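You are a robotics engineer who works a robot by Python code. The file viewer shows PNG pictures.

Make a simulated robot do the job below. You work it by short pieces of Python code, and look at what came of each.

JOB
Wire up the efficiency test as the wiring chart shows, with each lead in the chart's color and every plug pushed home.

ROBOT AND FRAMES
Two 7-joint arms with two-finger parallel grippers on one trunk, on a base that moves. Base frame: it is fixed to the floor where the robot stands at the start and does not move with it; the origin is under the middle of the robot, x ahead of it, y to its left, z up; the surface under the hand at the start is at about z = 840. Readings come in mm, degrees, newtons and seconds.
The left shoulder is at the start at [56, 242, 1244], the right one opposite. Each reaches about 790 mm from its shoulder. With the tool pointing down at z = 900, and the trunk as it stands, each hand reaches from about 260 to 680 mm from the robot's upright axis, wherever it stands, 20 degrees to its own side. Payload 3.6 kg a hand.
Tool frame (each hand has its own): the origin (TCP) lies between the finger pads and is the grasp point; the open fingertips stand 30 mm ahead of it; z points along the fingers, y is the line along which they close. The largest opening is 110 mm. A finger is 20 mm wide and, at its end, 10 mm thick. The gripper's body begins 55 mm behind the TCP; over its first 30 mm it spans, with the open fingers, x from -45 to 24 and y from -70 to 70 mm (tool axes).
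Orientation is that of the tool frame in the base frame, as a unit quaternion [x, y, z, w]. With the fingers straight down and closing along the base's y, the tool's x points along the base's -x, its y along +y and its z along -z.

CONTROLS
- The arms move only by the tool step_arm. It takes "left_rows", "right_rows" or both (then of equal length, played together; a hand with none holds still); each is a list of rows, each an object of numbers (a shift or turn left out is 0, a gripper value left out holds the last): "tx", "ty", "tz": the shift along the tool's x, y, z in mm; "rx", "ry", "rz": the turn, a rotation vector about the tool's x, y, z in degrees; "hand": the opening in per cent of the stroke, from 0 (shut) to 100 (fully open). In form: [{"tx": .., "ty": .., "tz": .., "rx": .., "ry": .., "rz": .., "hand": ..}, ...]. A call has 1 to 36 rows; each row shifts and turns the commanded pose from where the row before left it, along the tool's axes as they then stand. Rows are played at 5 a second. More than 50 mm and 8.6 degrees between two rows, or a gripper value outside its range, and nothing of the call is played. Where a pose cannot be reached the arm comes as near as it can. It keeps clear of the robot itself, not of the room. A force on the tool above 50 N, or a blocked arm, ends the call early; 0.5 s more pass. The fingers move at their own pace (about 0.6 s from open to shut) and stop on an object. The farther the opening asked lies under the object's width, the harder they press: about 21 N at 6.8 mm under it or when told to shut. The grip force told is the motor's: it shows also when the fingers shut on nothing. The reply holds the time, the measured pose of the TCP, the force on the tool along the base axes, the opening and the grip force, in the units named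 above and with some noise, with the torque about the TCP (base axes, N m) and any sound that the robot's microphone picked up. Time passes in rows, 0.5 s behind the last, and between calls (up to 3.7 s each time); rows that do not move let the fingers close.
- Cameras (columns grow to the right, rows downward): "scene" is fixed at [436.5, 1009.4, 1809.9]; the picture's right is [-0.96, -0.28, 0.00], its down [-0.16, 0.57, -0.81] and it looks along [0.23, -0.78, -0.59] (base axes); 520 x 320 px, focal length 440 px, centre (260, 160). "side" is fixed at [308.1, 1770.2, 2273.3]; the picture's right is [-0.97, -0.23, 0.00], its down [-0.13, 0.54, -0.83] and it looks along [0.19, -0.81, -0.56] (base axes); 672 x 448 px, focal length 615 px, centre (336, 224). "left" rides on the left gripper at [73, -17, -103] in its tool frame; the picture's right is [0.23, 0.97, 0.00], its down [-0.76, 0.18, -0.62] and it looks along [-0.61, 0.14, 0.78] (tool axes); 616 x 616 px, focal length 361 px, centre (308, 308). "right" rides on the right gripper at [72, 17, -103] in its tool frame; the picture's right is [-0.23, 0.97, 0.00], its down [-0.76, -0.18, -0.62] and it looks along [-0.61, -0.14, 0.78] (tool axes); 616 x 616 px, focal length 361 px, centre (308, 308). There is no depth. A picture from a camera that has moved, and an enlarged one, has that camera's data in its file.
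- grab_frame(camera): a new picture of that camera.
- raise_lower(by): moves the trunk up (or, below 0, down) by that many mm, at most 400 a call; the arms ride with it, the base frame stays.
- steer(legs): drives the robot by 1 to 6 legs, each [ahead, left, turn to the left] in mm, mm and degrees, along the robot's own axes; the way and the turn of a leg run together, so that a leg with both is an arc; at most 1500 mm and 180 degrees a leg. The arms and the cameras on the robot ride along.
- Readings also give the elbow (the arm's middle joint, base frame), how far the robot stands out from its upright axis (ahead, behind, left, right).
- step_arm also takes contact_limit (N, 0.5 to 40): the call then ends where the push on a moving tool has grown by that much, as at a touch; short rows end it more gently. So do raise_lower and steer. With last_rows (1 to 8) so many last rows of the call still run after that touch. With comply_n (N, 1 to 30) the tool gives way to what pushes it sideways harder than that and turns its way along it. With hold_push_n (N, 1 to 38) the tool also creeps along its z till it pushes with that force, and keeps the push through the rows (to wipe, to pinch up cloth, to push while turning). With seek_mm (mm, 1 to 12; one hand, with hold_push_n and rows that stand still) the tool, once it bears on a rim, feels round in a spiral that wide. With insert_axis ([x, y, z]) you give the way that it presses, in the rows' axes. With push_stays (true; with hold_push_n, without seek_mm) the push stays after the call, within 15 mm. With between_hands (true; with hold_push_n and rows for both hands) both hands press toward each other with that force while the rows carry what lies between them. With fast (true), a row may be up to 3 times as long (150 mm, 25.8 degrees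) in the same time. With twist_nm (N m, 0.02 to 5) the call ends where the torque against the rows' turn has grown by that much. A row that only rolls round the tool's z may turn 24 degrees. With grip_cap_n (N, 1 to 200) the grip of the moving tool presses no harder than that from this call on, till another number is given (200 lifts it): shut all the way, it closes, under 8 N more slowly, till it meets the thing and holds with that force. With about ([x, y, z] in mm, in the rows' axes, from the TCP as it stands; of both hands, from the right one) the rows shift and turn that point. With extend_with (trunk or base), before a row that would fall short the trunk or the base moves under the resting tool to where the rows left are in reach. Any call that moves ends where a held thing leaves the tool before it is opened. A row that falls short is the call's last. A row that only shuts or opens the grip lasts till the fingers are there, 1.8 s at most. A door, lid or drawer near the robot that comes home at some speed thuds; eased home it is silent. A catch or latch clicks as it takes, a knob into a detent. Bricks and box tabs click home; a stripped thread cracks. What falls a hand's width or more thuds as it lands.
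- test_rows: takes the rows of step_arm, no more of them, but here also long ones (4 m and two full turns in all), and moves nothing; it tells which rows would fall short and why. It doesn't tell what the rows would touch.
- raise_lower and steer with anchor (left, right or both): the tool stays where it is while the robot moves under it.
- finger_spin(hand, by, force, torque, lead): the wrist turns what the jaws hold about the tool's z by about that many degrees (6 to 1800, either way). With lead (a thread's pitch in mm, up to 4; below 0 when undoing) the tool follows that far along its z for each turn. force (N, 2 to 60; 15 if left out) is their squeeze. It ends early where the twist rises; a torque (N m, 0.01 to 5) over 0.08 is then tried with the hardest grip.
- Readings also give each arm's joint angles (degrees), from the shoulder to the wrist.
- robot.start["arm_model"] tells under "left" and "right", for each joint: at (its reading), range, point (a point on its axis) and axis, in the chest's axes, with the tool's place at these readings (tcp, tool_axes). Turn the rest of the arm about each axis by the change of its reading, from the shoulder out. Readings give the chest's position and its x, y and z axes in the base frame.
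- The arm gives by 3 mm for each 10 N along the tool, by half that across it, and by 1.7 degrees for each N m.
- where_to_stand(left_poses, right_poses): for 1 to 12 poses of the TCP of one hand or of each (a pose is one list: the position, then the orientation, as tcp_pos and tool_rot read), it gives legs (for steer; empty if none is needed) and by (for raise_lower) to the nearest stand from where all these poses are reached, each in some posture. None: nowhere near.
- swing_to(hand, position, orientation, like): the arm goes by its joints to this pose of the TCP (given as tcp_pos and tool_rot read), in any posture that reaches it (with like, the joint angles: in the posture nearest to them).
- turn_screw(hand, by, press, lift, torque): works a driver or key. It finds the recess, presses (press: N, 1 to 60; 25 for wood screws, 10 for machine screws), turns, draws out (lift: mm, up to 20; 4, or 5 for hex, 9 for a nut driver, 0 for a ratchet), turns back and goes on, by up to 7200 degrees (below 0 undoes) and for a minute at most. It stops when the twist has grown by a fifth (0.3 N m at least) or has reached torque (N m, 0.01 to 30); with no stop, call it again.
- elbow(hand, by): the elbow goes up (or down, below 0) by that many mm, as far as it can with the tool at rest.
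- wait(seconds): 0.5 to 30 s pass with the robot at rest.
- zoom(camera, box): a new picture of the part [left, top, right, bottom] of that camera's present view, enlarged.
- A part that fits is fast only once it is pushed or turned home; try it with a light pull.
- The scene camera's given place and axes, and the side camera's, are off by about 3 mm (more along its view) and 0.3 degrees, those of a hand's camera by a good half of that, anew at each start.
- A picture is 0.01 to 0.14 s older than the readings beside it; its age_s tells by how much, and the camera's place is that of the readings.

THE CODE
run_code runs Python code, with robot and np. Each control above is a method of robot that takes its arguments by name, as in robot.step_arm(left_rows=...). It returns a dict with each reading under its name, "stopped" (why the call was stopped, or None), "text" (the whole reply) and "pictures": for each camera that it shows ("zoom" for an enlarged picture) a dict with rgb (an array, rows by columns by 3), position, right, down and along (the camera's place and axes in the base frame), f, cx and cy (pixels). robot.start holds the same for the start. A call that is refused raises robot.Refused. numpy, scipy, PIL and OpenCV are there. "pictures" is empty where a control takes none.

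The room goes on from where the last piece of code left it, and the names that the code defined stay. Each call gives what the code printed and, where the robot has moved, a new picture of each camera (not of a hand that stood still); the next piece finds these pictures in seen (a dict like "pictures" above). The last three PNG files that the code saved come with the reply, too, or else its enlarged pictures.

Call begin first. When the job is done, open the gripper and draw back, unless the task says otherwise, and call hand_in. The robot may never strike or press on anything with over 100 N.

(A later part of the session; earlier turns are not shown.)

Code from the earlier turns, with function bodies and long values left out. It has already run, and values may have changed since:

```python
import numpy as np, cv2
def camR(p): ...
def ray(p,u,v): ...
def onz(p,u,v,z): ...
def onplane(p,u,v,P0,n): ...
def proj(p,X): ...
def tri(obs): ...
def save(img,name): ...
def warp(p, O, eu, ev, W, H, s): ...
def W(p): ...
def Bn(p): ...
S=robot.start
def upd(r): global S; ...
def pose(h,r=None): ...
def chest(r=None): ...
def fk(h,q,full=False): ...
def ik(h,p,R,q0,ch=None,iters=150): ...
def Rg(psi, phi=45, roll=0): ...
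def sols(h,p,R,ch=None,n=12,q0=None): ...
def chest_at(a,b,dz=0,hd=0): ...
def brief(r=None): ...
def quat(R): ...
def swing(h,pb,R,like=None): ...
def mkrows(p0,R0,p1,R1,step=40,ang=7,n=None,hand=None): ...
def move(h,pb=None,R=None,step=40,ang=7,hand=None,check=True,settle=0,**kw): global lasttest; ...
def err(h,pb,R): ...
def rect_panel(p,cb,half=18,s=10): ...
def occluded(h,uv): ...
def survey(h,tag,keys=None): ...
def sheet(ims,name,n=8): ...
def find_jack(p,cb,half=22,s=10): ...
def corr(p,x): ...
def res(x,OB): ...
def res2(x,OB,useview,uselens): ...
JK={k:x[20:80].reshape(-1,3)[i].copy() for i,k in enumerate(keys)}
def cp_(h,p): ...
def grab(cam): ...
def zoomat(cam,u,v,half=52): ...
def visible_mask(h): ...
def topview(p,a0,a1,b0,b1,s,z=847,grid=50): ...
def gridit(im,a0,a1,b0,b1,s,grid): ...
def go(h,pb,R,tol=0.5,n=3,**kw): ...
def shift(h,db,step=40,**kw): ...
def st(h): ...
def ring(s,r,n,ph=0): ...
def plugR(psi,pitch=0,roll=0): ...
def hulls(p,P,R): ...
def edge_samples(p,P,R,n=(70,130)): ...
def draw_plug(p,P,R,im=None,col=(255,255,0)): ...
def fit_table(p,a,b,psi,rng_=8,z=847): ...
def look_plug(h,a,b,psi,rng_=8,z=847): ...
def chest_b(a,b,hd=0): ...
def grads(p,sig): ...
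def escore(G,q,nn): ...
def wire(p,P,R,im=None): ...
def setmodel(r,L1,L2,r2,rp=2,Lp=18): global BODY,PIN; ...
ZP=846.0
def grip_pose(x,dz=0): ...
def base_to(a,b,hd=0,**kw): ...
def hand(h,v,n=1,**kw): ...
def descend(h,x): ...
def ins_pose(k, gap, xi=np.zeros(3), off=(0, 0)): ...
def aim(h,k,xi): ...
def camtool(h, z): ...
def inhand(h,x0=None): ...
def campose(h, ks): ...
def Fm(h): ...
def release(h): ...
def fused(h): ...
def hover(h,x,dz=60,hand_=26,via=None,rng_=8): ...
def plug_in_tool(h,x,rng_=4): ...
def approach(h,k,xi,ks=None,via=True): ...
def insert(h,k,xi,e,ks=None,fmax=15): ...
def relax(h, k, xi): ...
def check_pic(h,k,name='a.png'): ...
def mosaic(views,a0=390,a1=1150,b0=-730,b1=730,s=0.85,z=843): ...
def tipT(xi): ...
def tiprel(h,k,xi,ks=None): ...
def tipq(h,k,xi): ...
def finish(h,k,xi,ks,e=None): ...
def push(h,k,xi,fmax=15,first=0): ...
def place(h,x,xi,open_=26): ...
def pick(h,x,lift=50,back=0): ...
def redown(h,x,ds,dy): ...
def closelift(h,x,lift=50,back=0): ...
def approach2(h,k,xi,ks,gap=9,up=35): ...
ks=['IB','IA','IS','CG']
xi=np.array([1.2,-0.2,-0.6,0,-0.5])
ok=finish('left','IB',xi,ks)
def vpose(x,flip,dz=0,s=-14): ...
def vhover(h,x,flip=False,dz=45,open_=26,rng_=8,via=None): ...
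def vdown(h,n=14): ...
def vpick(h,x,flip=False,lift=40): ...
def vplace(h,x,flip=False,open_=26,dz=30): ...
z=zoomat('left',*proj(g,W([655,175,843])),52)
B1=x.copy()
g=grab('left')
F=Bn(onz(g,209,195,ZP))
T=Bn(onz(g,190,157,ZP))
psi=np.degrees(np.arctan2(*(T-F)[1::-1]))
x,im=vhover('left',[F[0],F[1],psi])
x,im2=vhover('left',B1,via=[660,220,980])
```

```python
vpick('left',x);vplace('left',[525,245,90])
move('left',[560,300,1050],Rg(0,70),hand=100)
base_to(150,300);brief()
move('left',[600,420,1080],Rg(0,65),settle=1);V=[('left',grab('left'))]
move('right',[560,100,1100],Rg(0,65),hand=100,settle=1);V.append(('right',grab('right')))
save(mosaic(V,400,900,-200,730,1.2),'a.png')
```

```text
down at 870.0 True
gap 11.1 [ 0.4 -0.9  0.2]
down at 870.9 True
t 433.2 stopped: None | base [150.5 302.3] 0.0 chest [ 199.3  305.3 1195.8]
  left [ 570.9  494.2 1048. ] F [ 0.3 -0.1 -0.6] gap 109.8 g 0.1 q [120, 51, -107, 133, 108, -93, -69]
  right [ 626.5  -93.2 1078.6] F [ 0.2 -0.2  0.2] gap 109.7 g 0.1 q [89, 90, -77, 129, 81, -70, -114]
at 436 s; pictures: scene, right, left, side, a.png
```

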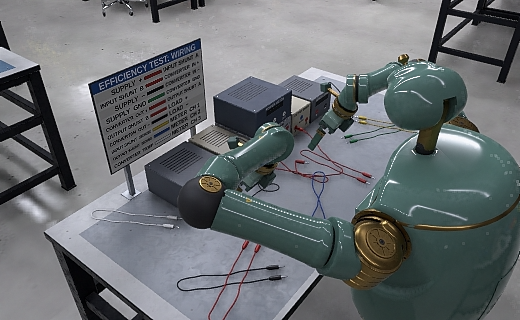

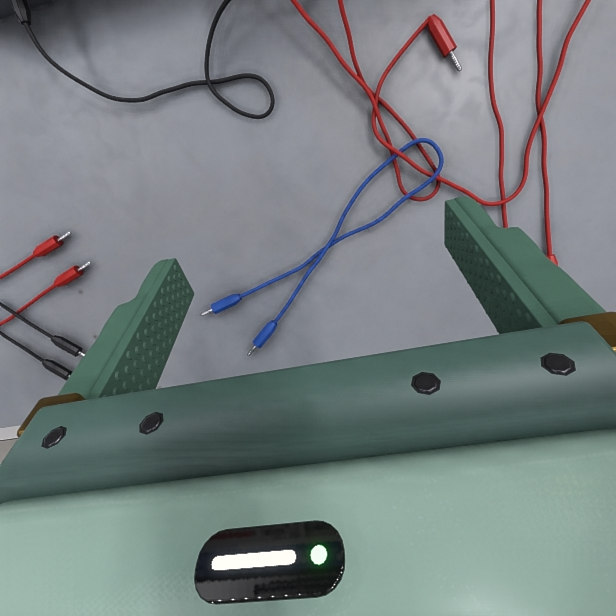

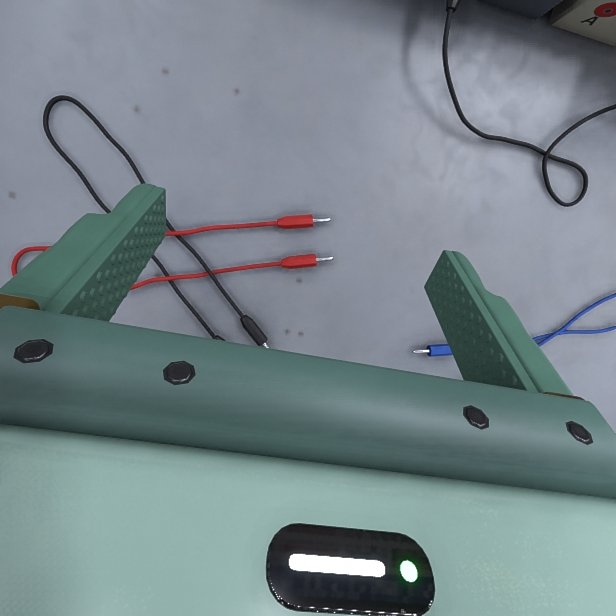

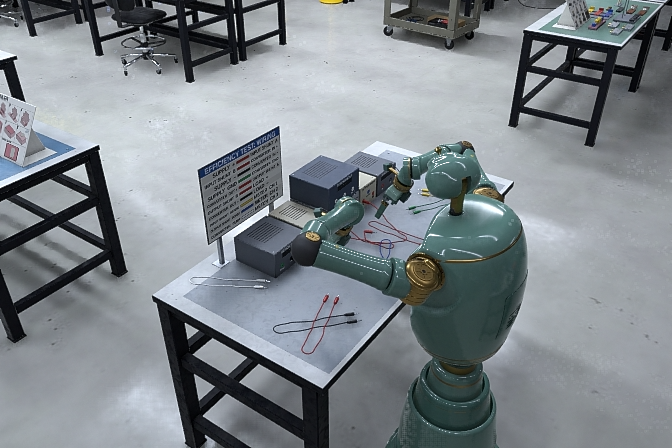

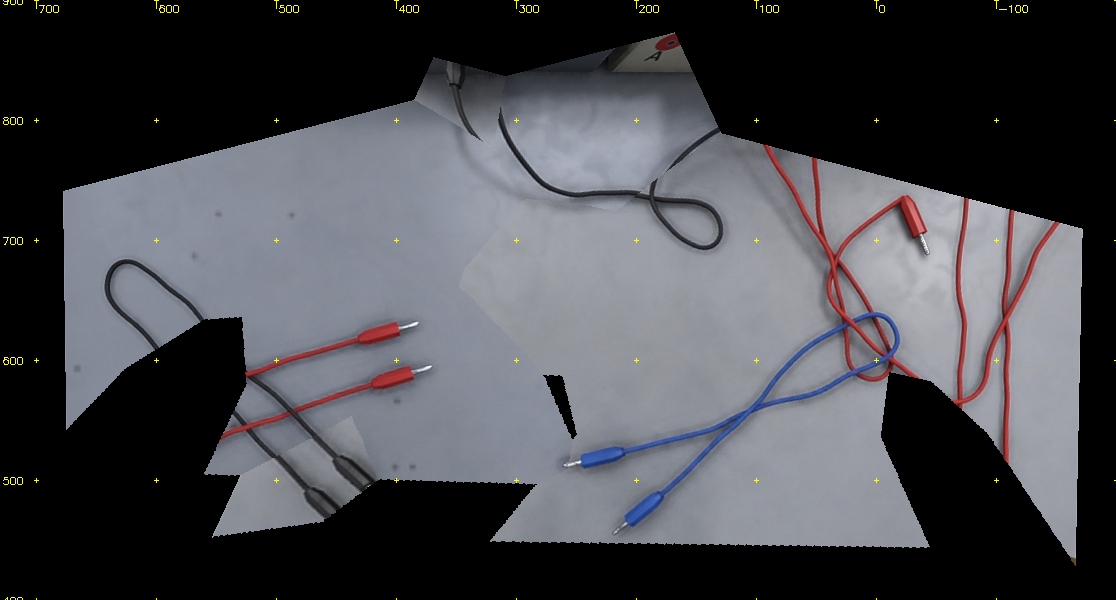

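```python
move('right',[600,-60,1100],Rg(0,55))
x,im=hover('left',[626,399,-73],via=[620,430,1000]);save(im,'a.png');brief()
```

```text
plug [627.2 399.  -72.9] 0.79
elbow [343.6 492.4 913. ] [  26.  -11.   11.  113.  103. -158. -173.]
t 443.2 stopped: None | base [150.6 301.9] 0.0 chest [ 200.6  303.7 1195. ]
  left [616.9 430.5 930.2] F [-0.5  0.7  0.9] gap 28.8 g 0.1 q [26, -11, 11, 113, 103, -158, -173]
  right [ 601.7  -61.2 1103.6] F [-0.4  0.2  0.4] gap 109.7 g 0.0 q [94, 84, -72, 130, 102, -92, -106]
at 443 s; pictures: scene, right, left, side, a.png
```

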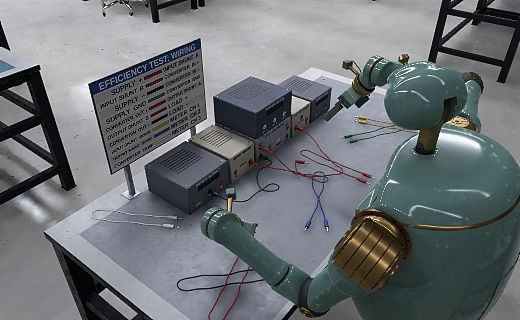

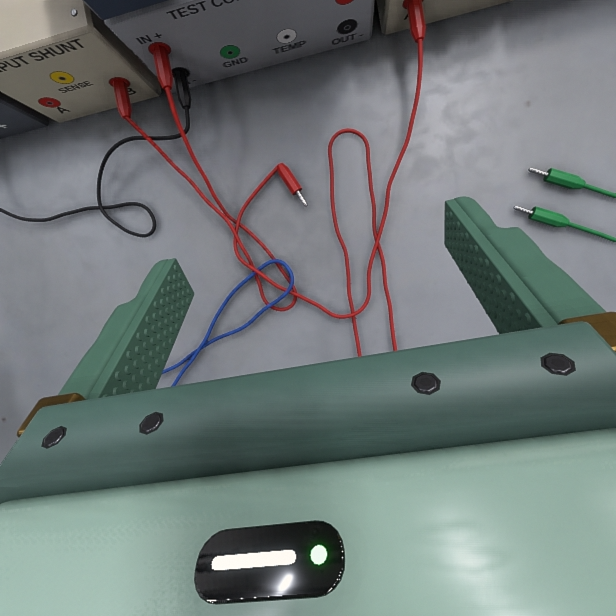

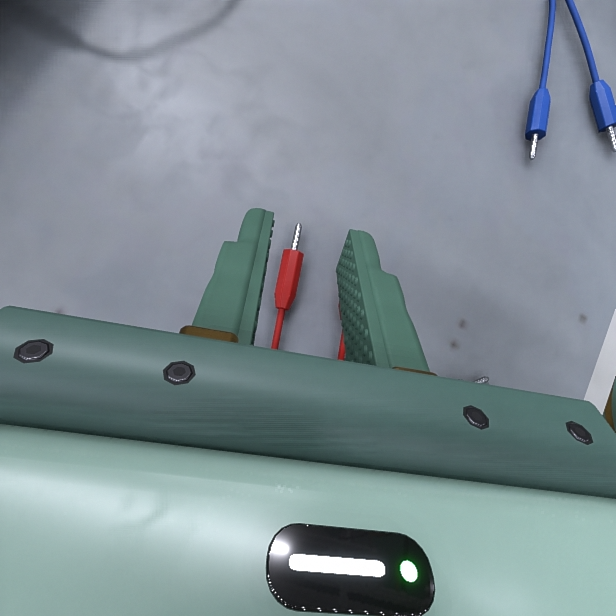

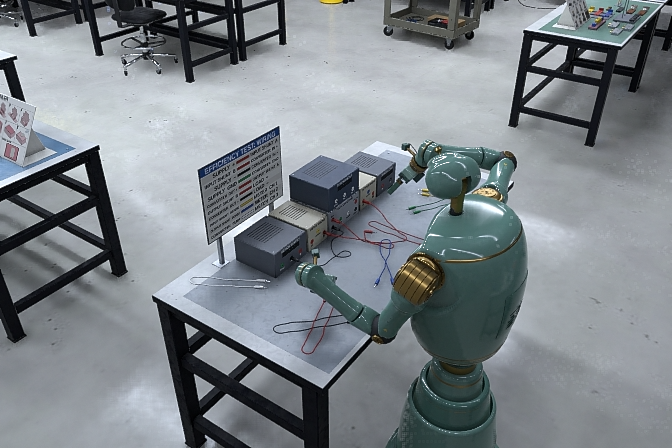

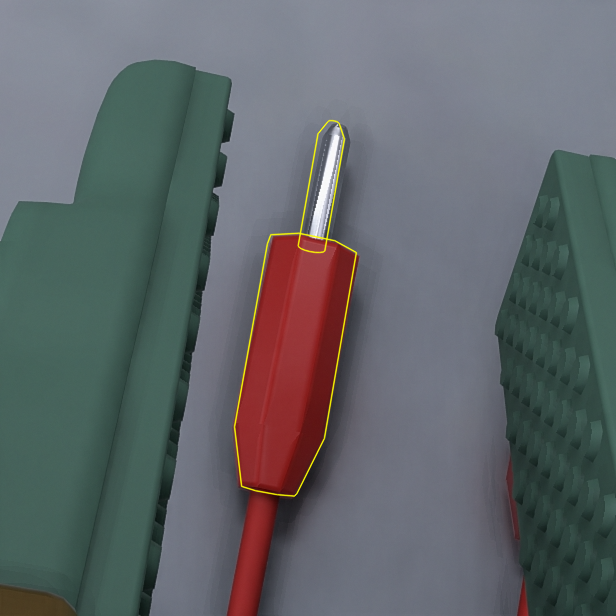

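```python
R4a=x.copy()
shift('left',[0,0,110],step=20);print(Bn(S['left_elbow']))
move('left',[640,450,1060],Rg(-10,55),step=20,ang=5,settle=1);brief();print(Bn(S['left_elbow']))
if Bn(S['left_elbow'])[2]<1120:
    upd(robot.elbow(hand='left',by=float(1200-Bn(S['left_elbow'])[2])));brief();print(Bn(S['left_elbow']))
for flip in(False,True):
    pb,R=vpose(R4a,flip)
    print(flip,[(round(m),q.round(),Bn(el)) for m,q,el in sols('left',W(pb),R,n=6,q0=[100,30,-108,100,110,-87,-60])[:3]])
```

```text
[405.6 604.9 947. ]
t 447.9 stopped: None | base [150.6 301.8] 0.0 chest [ 198.8  303.2 1196.7]
  left [ 639.1  451.1 1058.5] F [-0.5  0.2 -1.1] gap 28.8 g 0.1 q [61, 31, -42, 126, 96, -141, -76]
  right [ 602.7  -61.5 1103.8] F [ 0.6 -0.2 -0.4] gap 109.7 g 0.1 q [94, 84, -72, 130, 102, -92, -106]
[ 450.8  685.1 1042.4]
t 449.5 stopped: None | base [150.5 301.9] 0.0 chest [ 198.9  303.2 1196.6]
  left [ 638.5  449.7 1058.4] F [ 0.8 -0.1  0.3] gap 28.8 g 0.1 q [100, 46, -88, 127, 89, -97, -78]
  right [ 602.8  -61.4 1103.8] F [-0.1  0.1 -0.8] gap 109.7 g 0.0 q [94, 84, -72, 130, 102, -92, -106]
[ 452.8  748.  1203. ]
False [(19, array([  75.,   28.,  -84.,   96.,  103., -105., -153.]), array([ 485.8,  665.9, 1085.4]))]
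True [(46, array([  88.,   28., -101.,   96.,  106.,  -90.,   24.]), array([ 502.2,  664. , 1137.7])), (27, array([  80.,   28.,  -90.,   96., -137.,  100.,  145.]), array([ 492.5,  667. , 1105.3])), (26, array([  80.,   28.,  -90.,   96., -138.,  100.,  145.]), array([ 492.1,  667. , 1103.8]))]
at 449 s; pictures: scene, left, side
```

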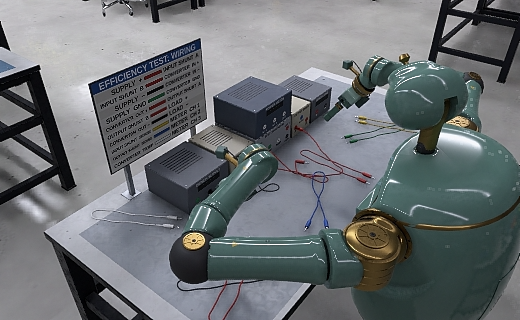

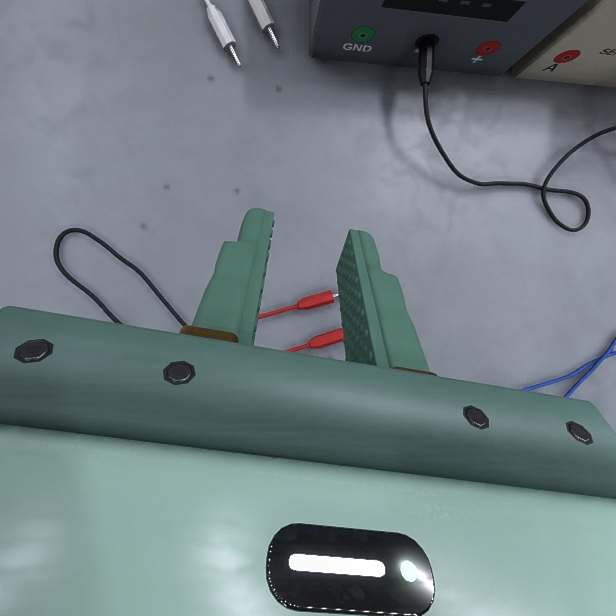

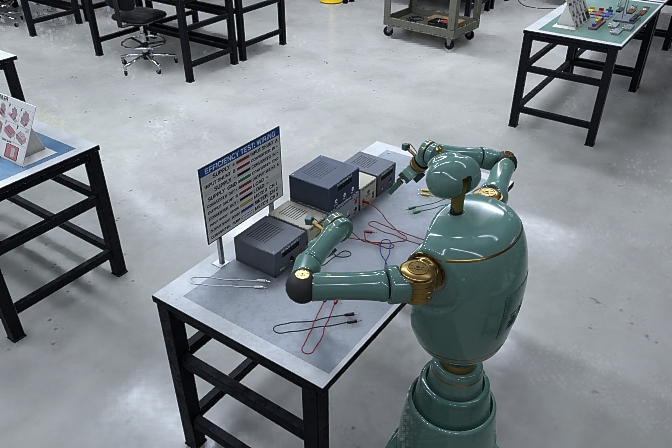

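```python
def elb(h,zmin=1110,z=1180):
    e=Bn(S[h+'_elbow'])[2]
    if e<zmin: upd(robot.elbow(hand=h,by=float(z-e)));print('elbow',round(e),'->',Bn(S[h+'_elbow']))
x,im=vhover('left',R4a,flip=True)
vpick('left',x,flip=True);vplace('left',[715,440,-10],flip=True);print(Bn(S['left_elbow']),S['left_joint angles'])
x,im2=hover('left',[715,440,-10],via=[680,440,1000],rng_=12);save(np.hstack([im,im2]),'a.png')
```

```text
plug [626.9 399.  -74.6] 0.82
elbow [ 506.   667.1 1181.1] [  97.   28. -104.  100.  113.  -90.   25.]
down at 869.5 True
gap 11.0 [ 0.3 -0.3 -0.1]
down at 872.2 True
[ 512.4  648.8 1197.4] [100.2, 24.5, -107.5, 79.6, 121.3, -88.0, 69.7]
TEST: left hand would fall short: row 20, 21, 22, 23, 24, 25, 26 (row 20: the arm would meet the robot's body; short by 2.0 mm and 5.0 degrees; another posture of the arm reaches the last pose; with extend_with the robot looks for a place from which the rows are in reach)
Traceback (most recent call last):
  File "code65", line 7, in <module>
    x,im2=hover('left',[715,440,-10],via=[680,440,1000],rng_=12);save(np.hstack([im,im2]),'a.png')
          ~~~~~^^^^^^^^^^^^^^^^^^^^^^^^^^^^^^^^^^^^^^^^^^^^^^^^^
  File "code40", line 7, in hover
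    if via is not None: move(h,via,R,hand=hand_)
                        ~~~~^^^^^^^^^^^^^^^^^^^^
  File "code11", line 21, in move
    print('TEST:',t['text']);raise RuntimeError('unreachable')
                             ^^^^^^^^^^^^^^^^^^^^^^^^^^^^^^^^^
RuntimeError: unreachable
at 470 s; pictures: scene, left, side, 965_zoom.png
```

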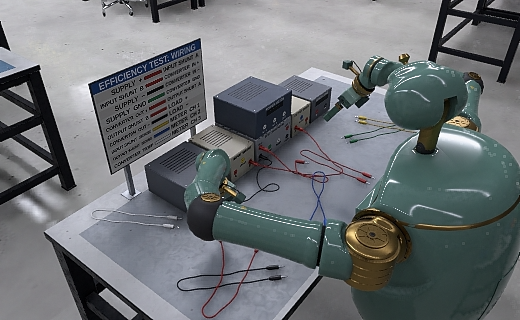

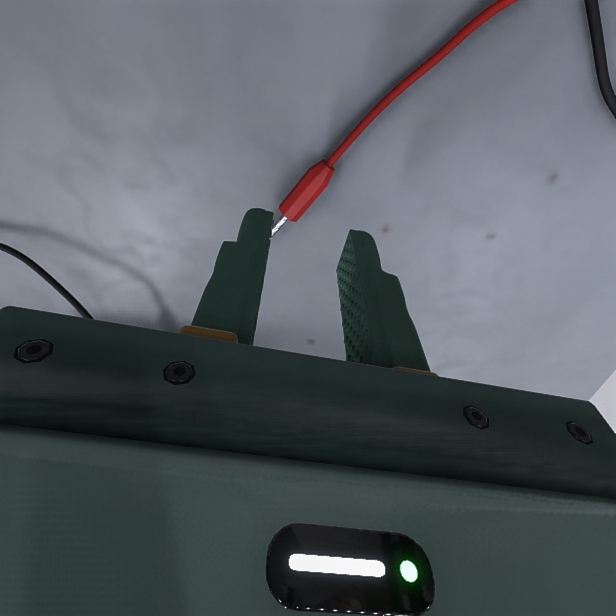

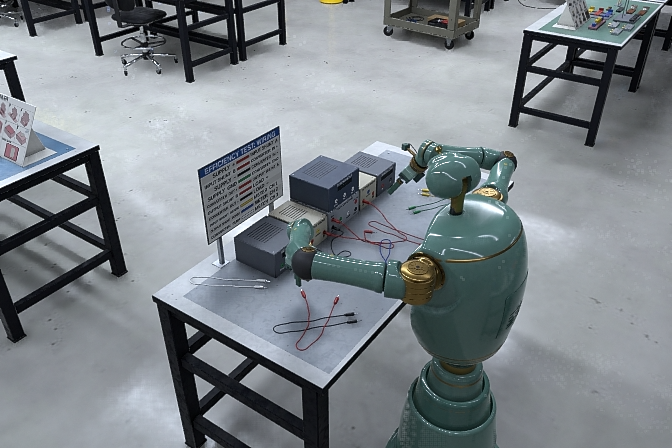

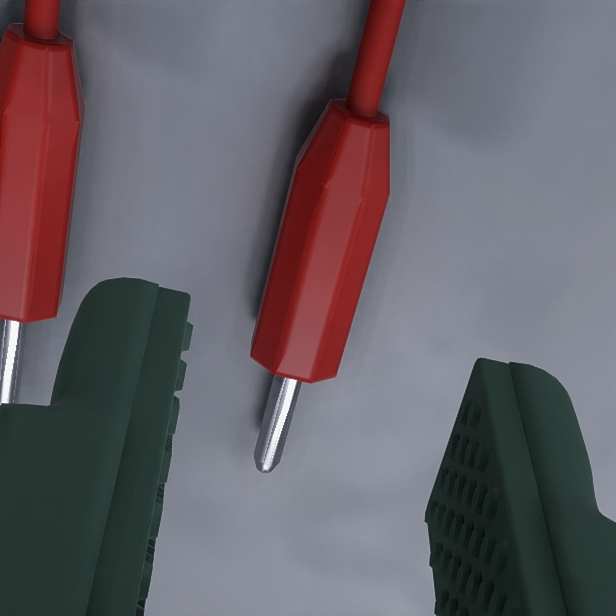

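```python
def psiphi(h,R):
    y=Bn(R[:,1]);psi=np.degrees(np.arctan2(y[0],-y[1]));d=W([np.cos(np.radians(psi)),np.sin(np.radians(psi)),0])
    phi=np.degrees(np.arctan2(-R[2,2],R[:,2]@d))
    lo=-100 if h=='left' else -260
    return (psi-lo)%360+lo,phi
def pathrows(h,p1,R1,step,ang,hand):
    p0,R0=pose(h);a0=np.array(psiphi(h,R0));a1=np.array(psiphi(h,R1))
    if abs(a1[0]-a0[0])<40: return mkrows(p0,R0,p1,R1,step,ang,hand=hand)
    n=int(max(np.ceil(np.linalg.norm(p1-p0)/step),np.ceil(np.linalg.norm(a1-a0)/ang)));rows=[];p,R=p0,R0
    for i in range(1,n+1):
        pn=p0+(p1-p0)*i/n;Rn=R1 if i==n else Rg(*(a0+(a1-a0)*i/n));rows+=mkrows(p,R,pn,Rn,n=1,hand=hand);p,R=pn,Rn
    return rows
def move(h,pb=None,R=None,step=40,ang=7,hand=None,check=True,settle=0,**kw):
    p0,R0=pose(h);p1=p0 if pb is None else W(pb);R1=R0 if R is None else R
    rows=pathrows(h,p1,R1,step,ang,hand)+[{'tx':0.}]*settle
    while rows:
        part,rows=rows[:36],rows[36:]
        if check:
            t=robot.test_rows(**{h+'_rows':part})
            if 'short' in t['text']: print('TEST:',t['text']);raise RuntimeError('unreachable')
        r=upd(robot.step_arm(**{h+'_rows':part},**kw))
        if r['stopped']: print('STOPPED',r['stopped'][:90]);break
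        if Bn(S[h+'_elbow'])[2]<1000: print('LOW ELBOW',Bn(S[h+'_elbow']))
    return r
def px2plug(g,front,tip):
    F=Bn(onz(g,*front,ZP));T=Bn(onz(g,*tip,ZP));return np.array([F[0],F[1],np.degrees(np.arctan2(*(T-F)[1::-1]))])
x=px2plug(grab('left'),(288,214),(272,236));print(x)
x,im=look_plug('left',*x,z=ZP)
move('left',[680,440,1000],Rg(0,70))
x,im2=hover('left',x);save(im2,'a.png')
```

```text
[714.8 430.3 -32.6]
plug [714.5 430.  -37. ] 0.79
plug [711.9 431.4 -35.1] 0.81
elbow [ 411.1  767.2 1078.6] [  65.   50.  -74.  112.   61.  -56. -134.]
at 477 s; pictures: scene, left, side, a.png
```

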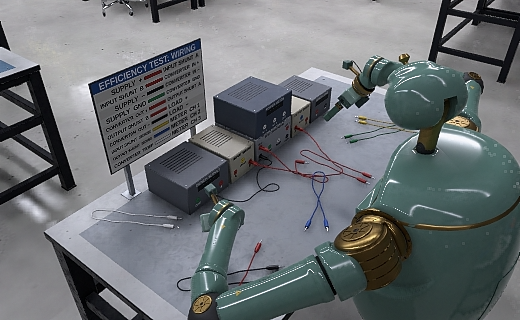

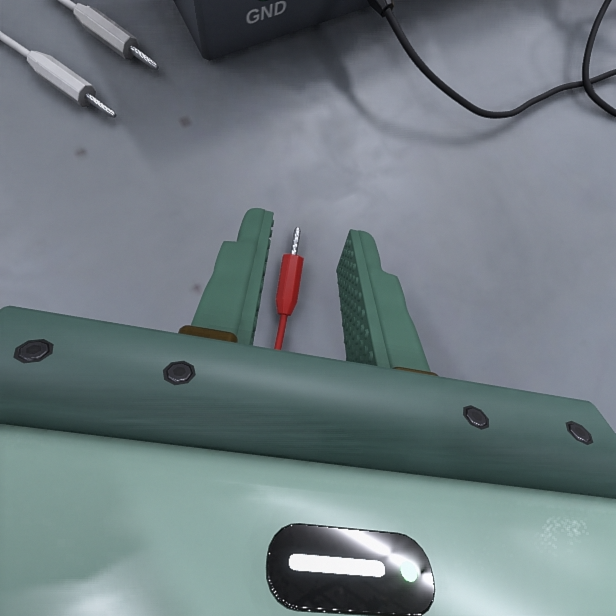

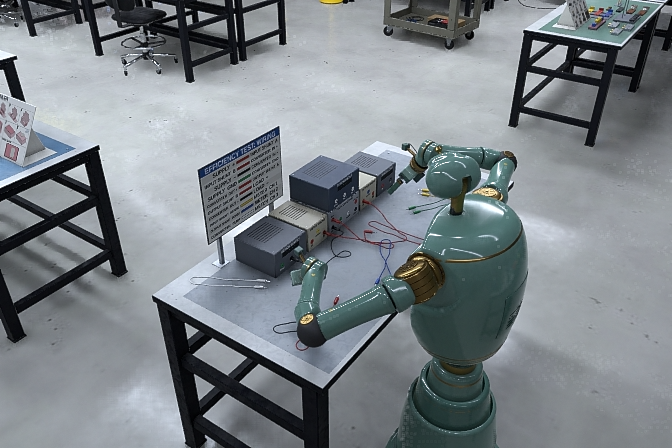

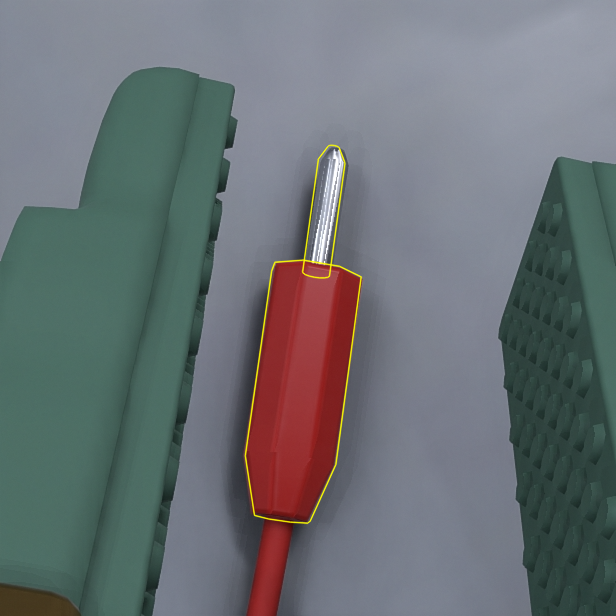

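```python
elb('left',1110,1140)
xi,im=pick('left',x,lift=70)
ks=['S+','IA','SG','IS']
e,im2=approach('left','S+',xi,ks);save(np.hstack([im,im2]),'a.png')
```

```text
elbow 1079 -> [ 431.7  766.8 1141.3]
plug [712.  432.4 -35.4] 0.79
at +12 [  2.6   1.8 -11. ]
plug [712.2 431.1 -35.5] 0.81
down [-1.4 -2.4  0.7] 868.7 [-1.   0.5  2.1] True
inhand [-1.9 -0.   0.   0.  -0.2] 0.27
gap 11.2 [ 0.1  0.6 -0.1]
inhand [-1.8  0.3 -0.8  0.   1.3] 0.22
tip [-22.1   1.   -0.4] F [ 0.3 -0.1 -0.1]
at 493 s; pictures: scene, left, side, a.png
```

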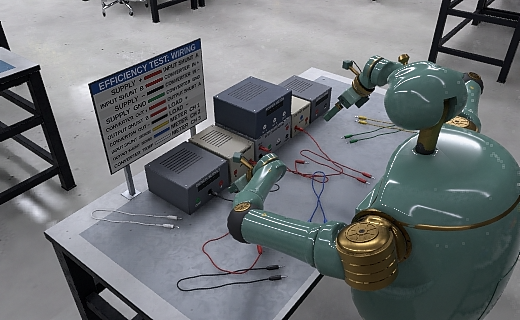

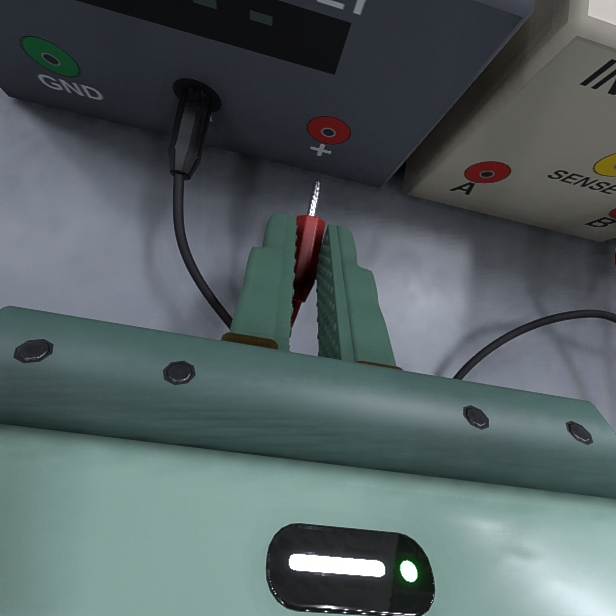

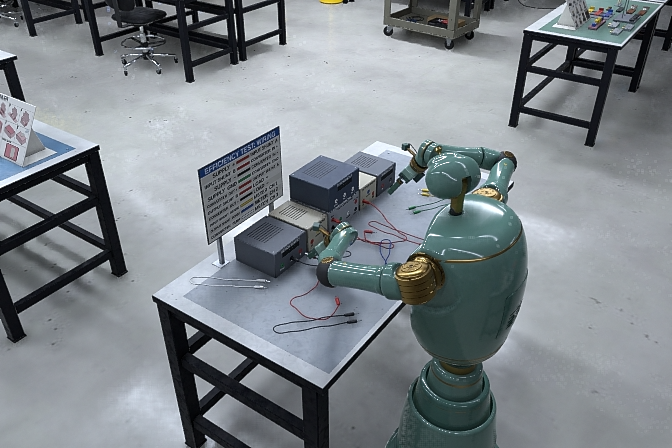

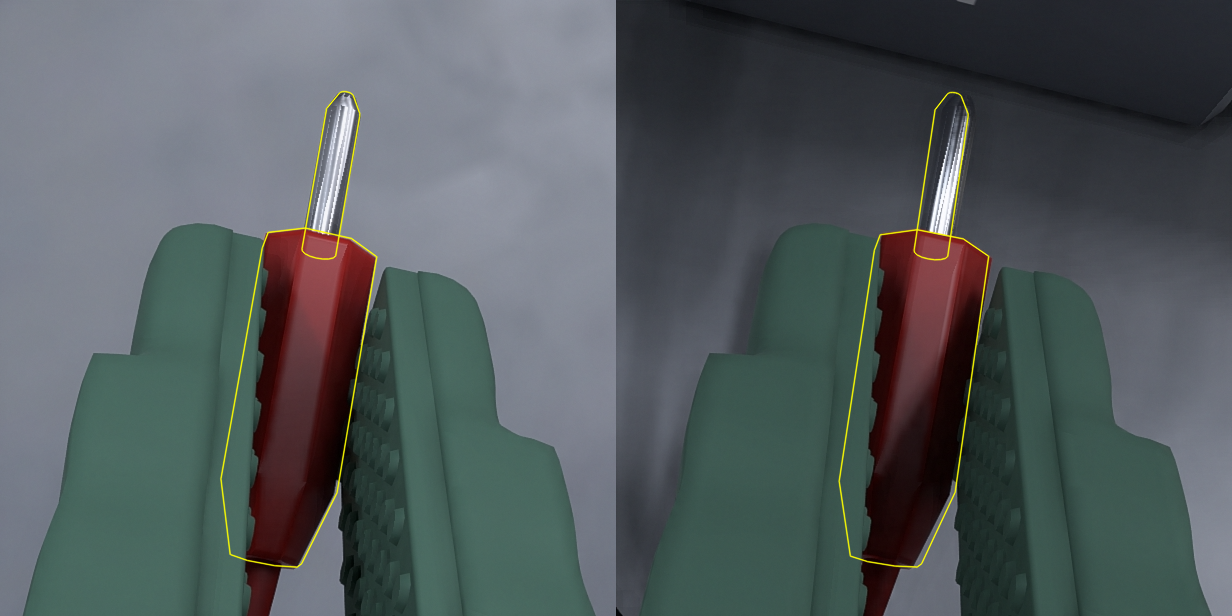

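```python
def finish(h,k,xi,ks,e=None):
    if e is None: e=tiprel(h,k,xi,ks)
    ok=insert(h,k,xi,e,ks)
    x2,im,_=inhand(h,xi);print('camera depth',tiprel(h,k,x2,ks[1:]))
    if ok: relax(h,k,xi);release(h)
    g=grab(h);z=zoomat(h,*proj(g,W(JK[k]-[12,0,0])),56);save(np.hstack([im,z['rgb']])[:450],'a.png');return ok
ok=finish('left','S+',xi,ks,e)
if ok:
    elb('left');move('left',[570,480,1080],Rg(0,62),hand=100,settle=1)
    save(topview(grab('left'),420,850,150,730,1.6,846),'b.png')
```

```text
tip [-4.4 -1.3  0.7]
tip [-3.3 -0.4  0.5]
tip [-3.3  0.1 -0.5]
-0.5/0,0,-0 | -1.1/0,-0,-0 | 1.1/-2,1,1 | 3.4/-1,-0,1 | 4.8/-2,-1,3 | 6.4/-2,-1,3 | 9.9/-3,1,1 | 10.4/-3,-1,1 | 11.5/-3,0,3 | 12.3/-7,0,1 | 13.2/-9,-1,3 | 13.9/-11,1,2 | 15.3/-8,0,3 snap| 17.0/-8,0,2 | 17.3/-11,1,2 | STOPPED stopped in row 4 (left hand): the force on the tool changed by as much as was asked; the c
17.8/-5,2,4 | STOPPED stopped in row 5 (left hand): the force on the tool changed by as much as was asked; the c
17.6/-10,2,2 | 17.6/-7,1,2 | 17.6/-12,2,4 | 17.8/-17,5,4 | 
snap True depth 17.8
inhand [-0.2 -0.1 -0.8  0.   0.8] 0.15
camera depth [20.1 -0.6 -1.6]
pull [ 2.5  0.1 -0. ] [17.4 -0.9 -0.8]
rest [-1.5  1.1 -0.8] [17.3 -0.9 -0.8]
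at 534 s; pictures: scene, left, side, a.png, b.png
```

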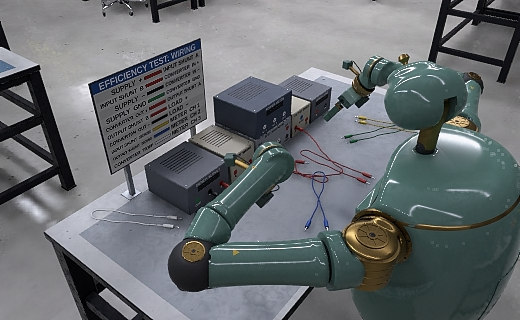

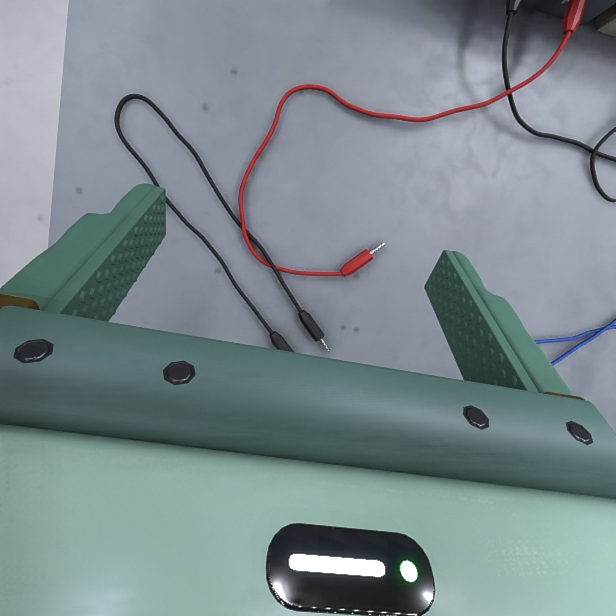

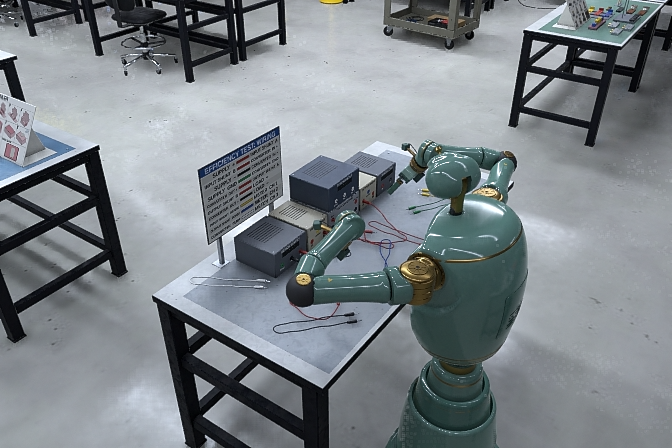

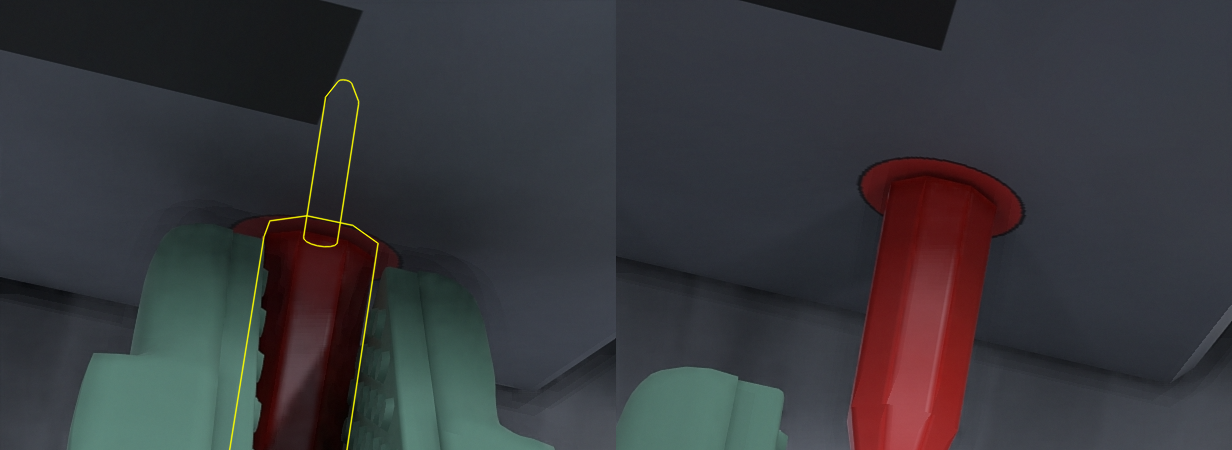

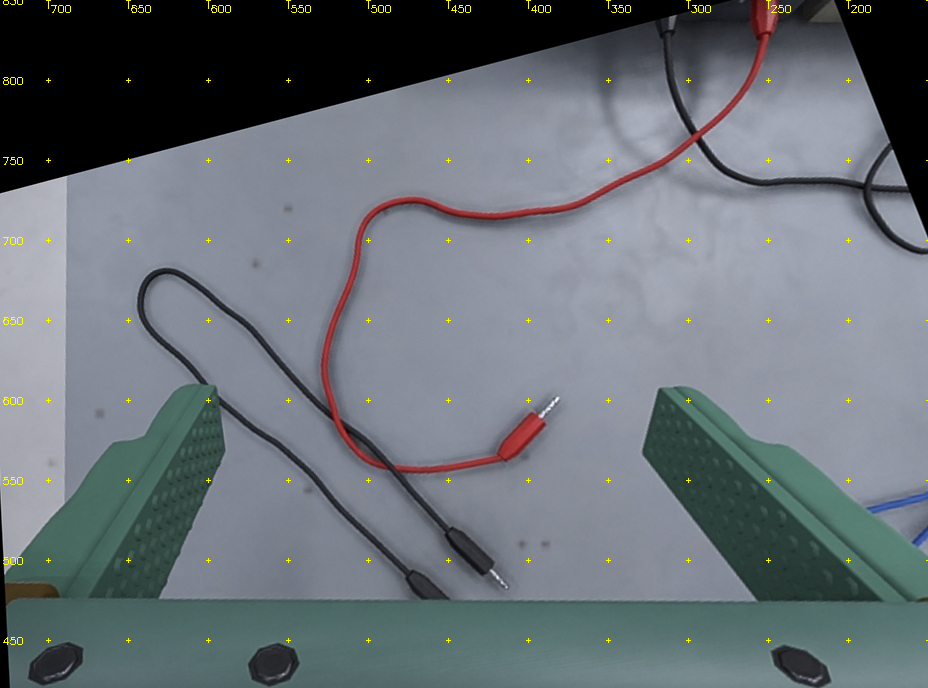

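```python
def finish(h,k,xi,ks,e=None):
    if e is None: e=tiprel(h,k,xi,ks)
    ok=insert(h,k,xi,e,ks)
    print('camera depth',tiprel(h,k,xi,ks[1:]));z0=zoomat(h,308,230,60)
    if ok: relax(h,k,xi);release(h)
    g=grab(h);z=zoomat(h,*proj(g,W(JK[k]-[12,0,0])),56);save(np.hstack([z0['rgb'],z['rgb']])[:450],'a.png');return ok
x,im=vhover('left',[493,425,-137],flip=True);save(im,'a.png')
vpick('left',x,flip=True,lift=45);vplace('left',[655,425,-75],flip=True,dz=45)
move('left',[570,480,1080],Rg(0,62),hand=100,settle=1)
save(topview(grab('left'),420,850,150,730,1.6,846),'b.png')
```

```text
plug [ 495.5  423.1 -134.1] 0.56
elbow [ 469.2  723.3 1136.5] [  86.   39.  -95.  128.  106. -103.  -15.]
down at 870.5 True
gap 11.3 [-0.9 -0.4 -0.7]
down at 871.0 True
at 557 s; pictures: scene, side, a.png, b.png
```

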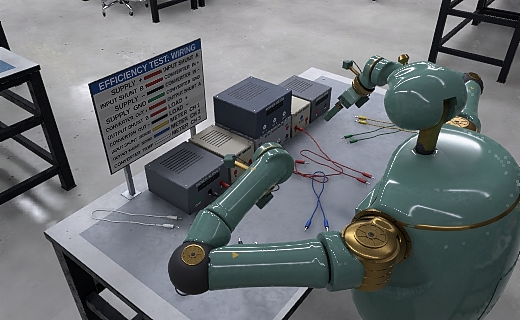

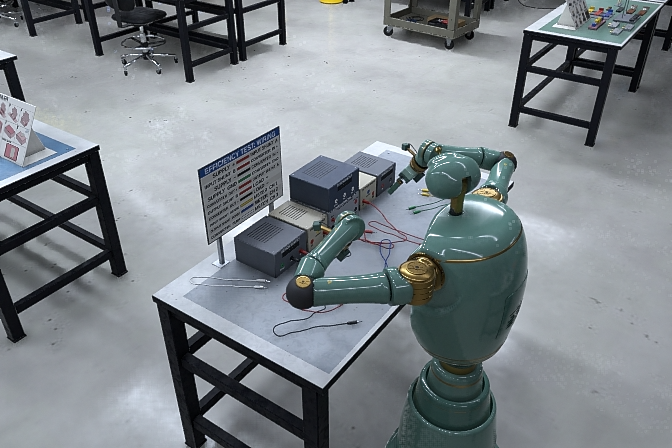

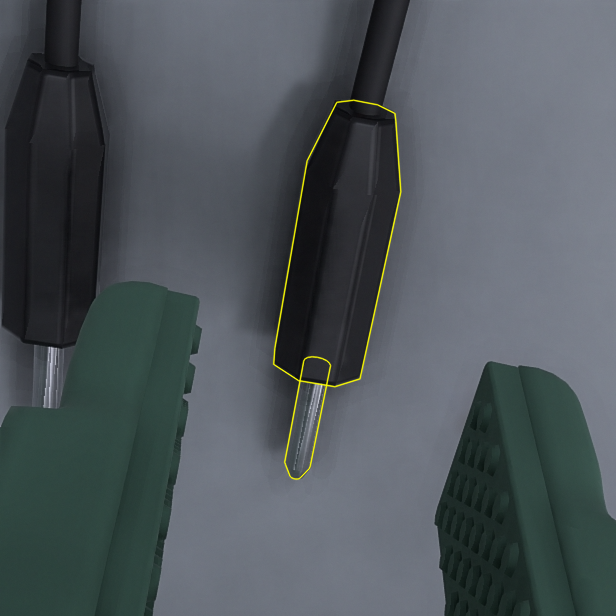

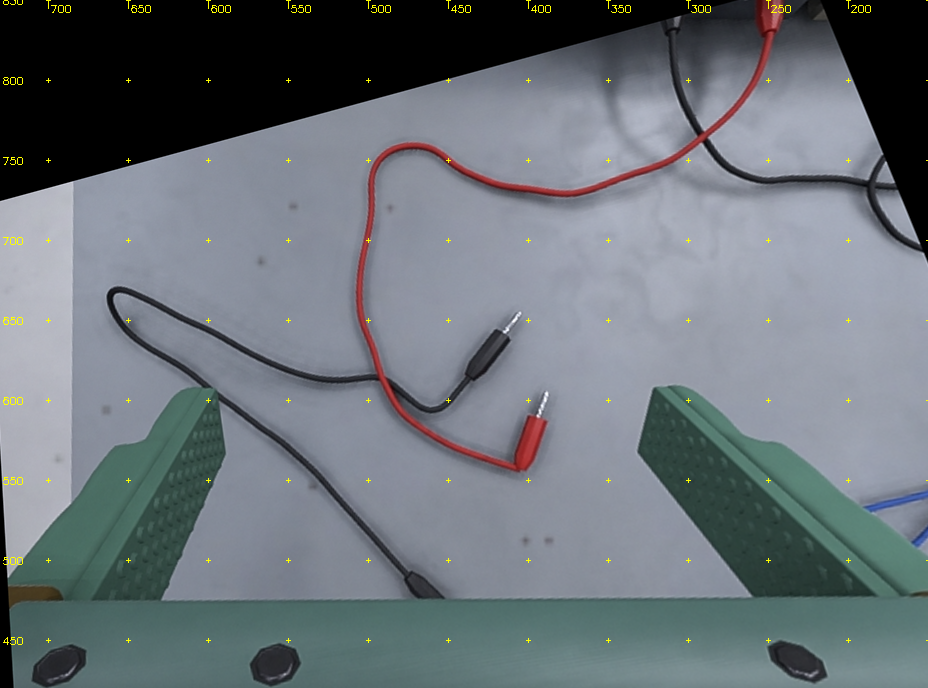

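```python
x,im=hover('left',[590,394,-17]);elb('left',1080,1130)
xi,im=pick('left',x,lift=60)
move('left',[640,400,1150],Rg(0,50),step=20)
move('left',[640,215,1150],Rg(0,50),step=20)
move('left',[620,180,1000],Rg(0,45),step=15,settle=1);print(Fm('left'),Bn(S['left_elbow']))
save(im,'a.png');z=zoomat('side',*proj(grab('side'),W([700,330,860])),75);save(z['rgb'],'c.png')
```

```text
plug [587.1 394.3 -18.1] 0.82
elbow [ 434.7  731.9 1062. ] [  67.   42.  -91.  139.   46. -102.  -68.]
elbow 1062 -> [ 465.6  722.1 1125.3]
plug [587.3 395.8 -17.9] 0.81
at +12 [  0.6  -2.5 -12.7]
plug [588.2 395.2 -17.9] 0.8
down [-1.1 -0.1  0.4] 868.2 [0.7 0.2 1.7] True
inhand [-1.5  0.   0.   0.  -0.3] 0.26
gap 11.4 [ 0.2 -0.2  0.8]
[-1.4 -0.5 -0.2] [ 515.6  453.2 1226.5]
at 578 s; pictures: scene, left, side, a.png, c.png
```

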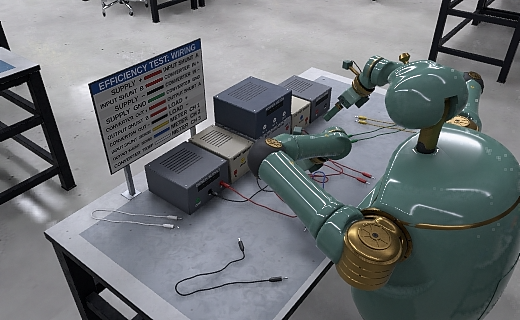

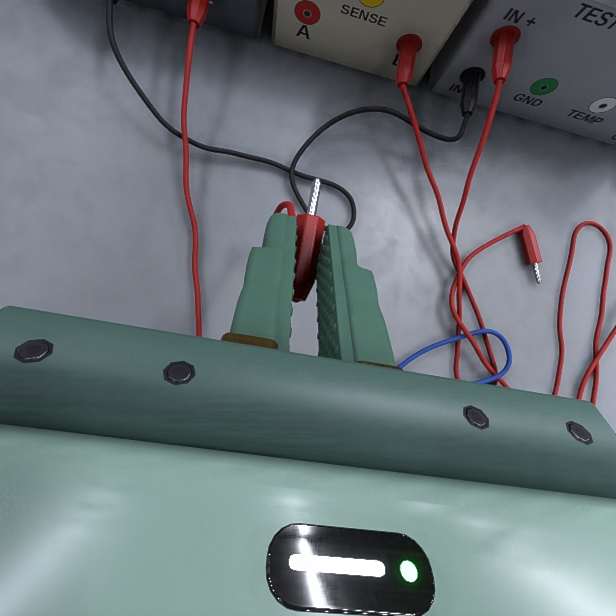

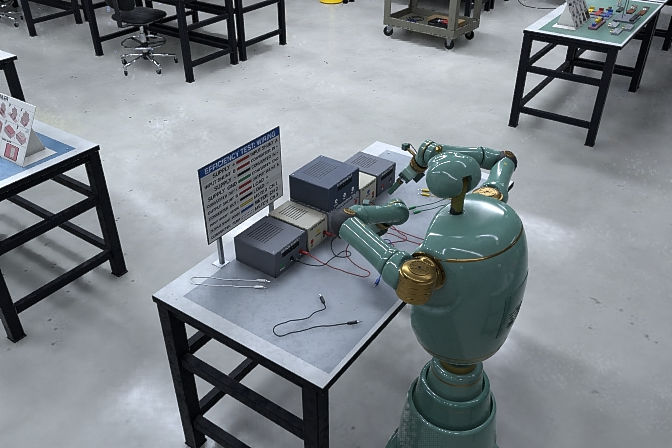

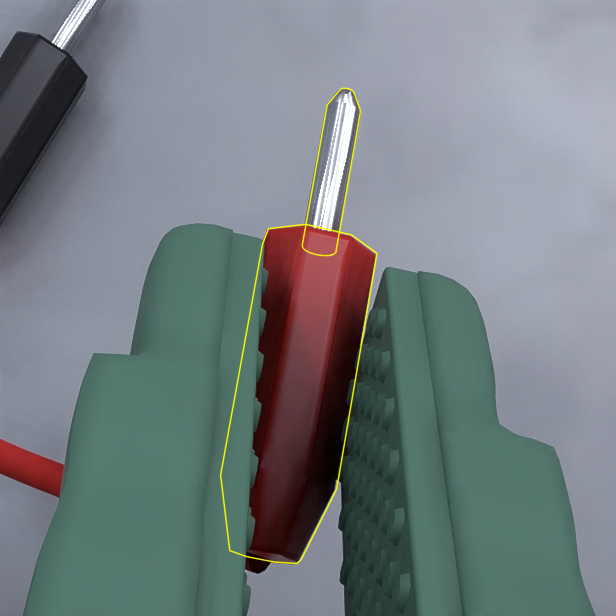

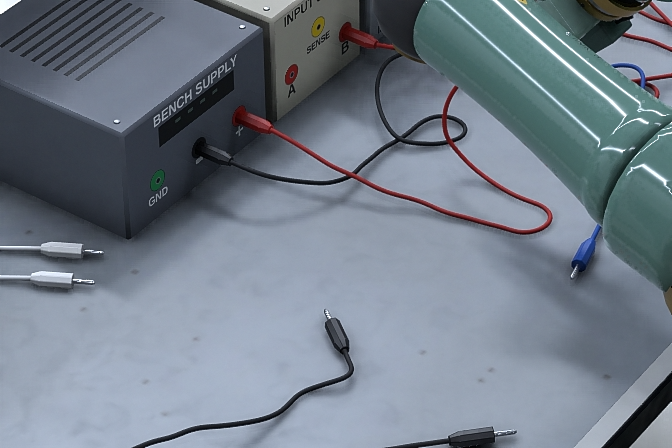

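```python
base_to(175,150,anchor='left');brief()
ks=['IA','IS','CG','SG']
e,im2=approach2('left','IA',xi,ks);save(im2,'a.png')
```

```text
t 581.4 stopped: None | base [170.1 152.7] 0.1 chest [ 223.2  150.4 1199.2]
  left [620.6 178.8 999.7] F [-0.6  0.1  0.6] gap 11.3 g 20.8 q [111, 13, -114, 125, 80, -104, -27]
  right [ 624.8 -214.7 1103.9] F [-1.2 -1.1  0.3] gap 109.7 g 0.1 q [94, 84, -72, 130, 101, -92, -106]
above [-22.9  -0.5  42.9]
inhand [-1.1 -0.1 -0.8  0.   0.2] 0.25
tip [-7.6  0.  -1.6] F [ 0.3 -0.2 -0.1]
at 587 s; pictures: scene, right, left, side, a.png
```

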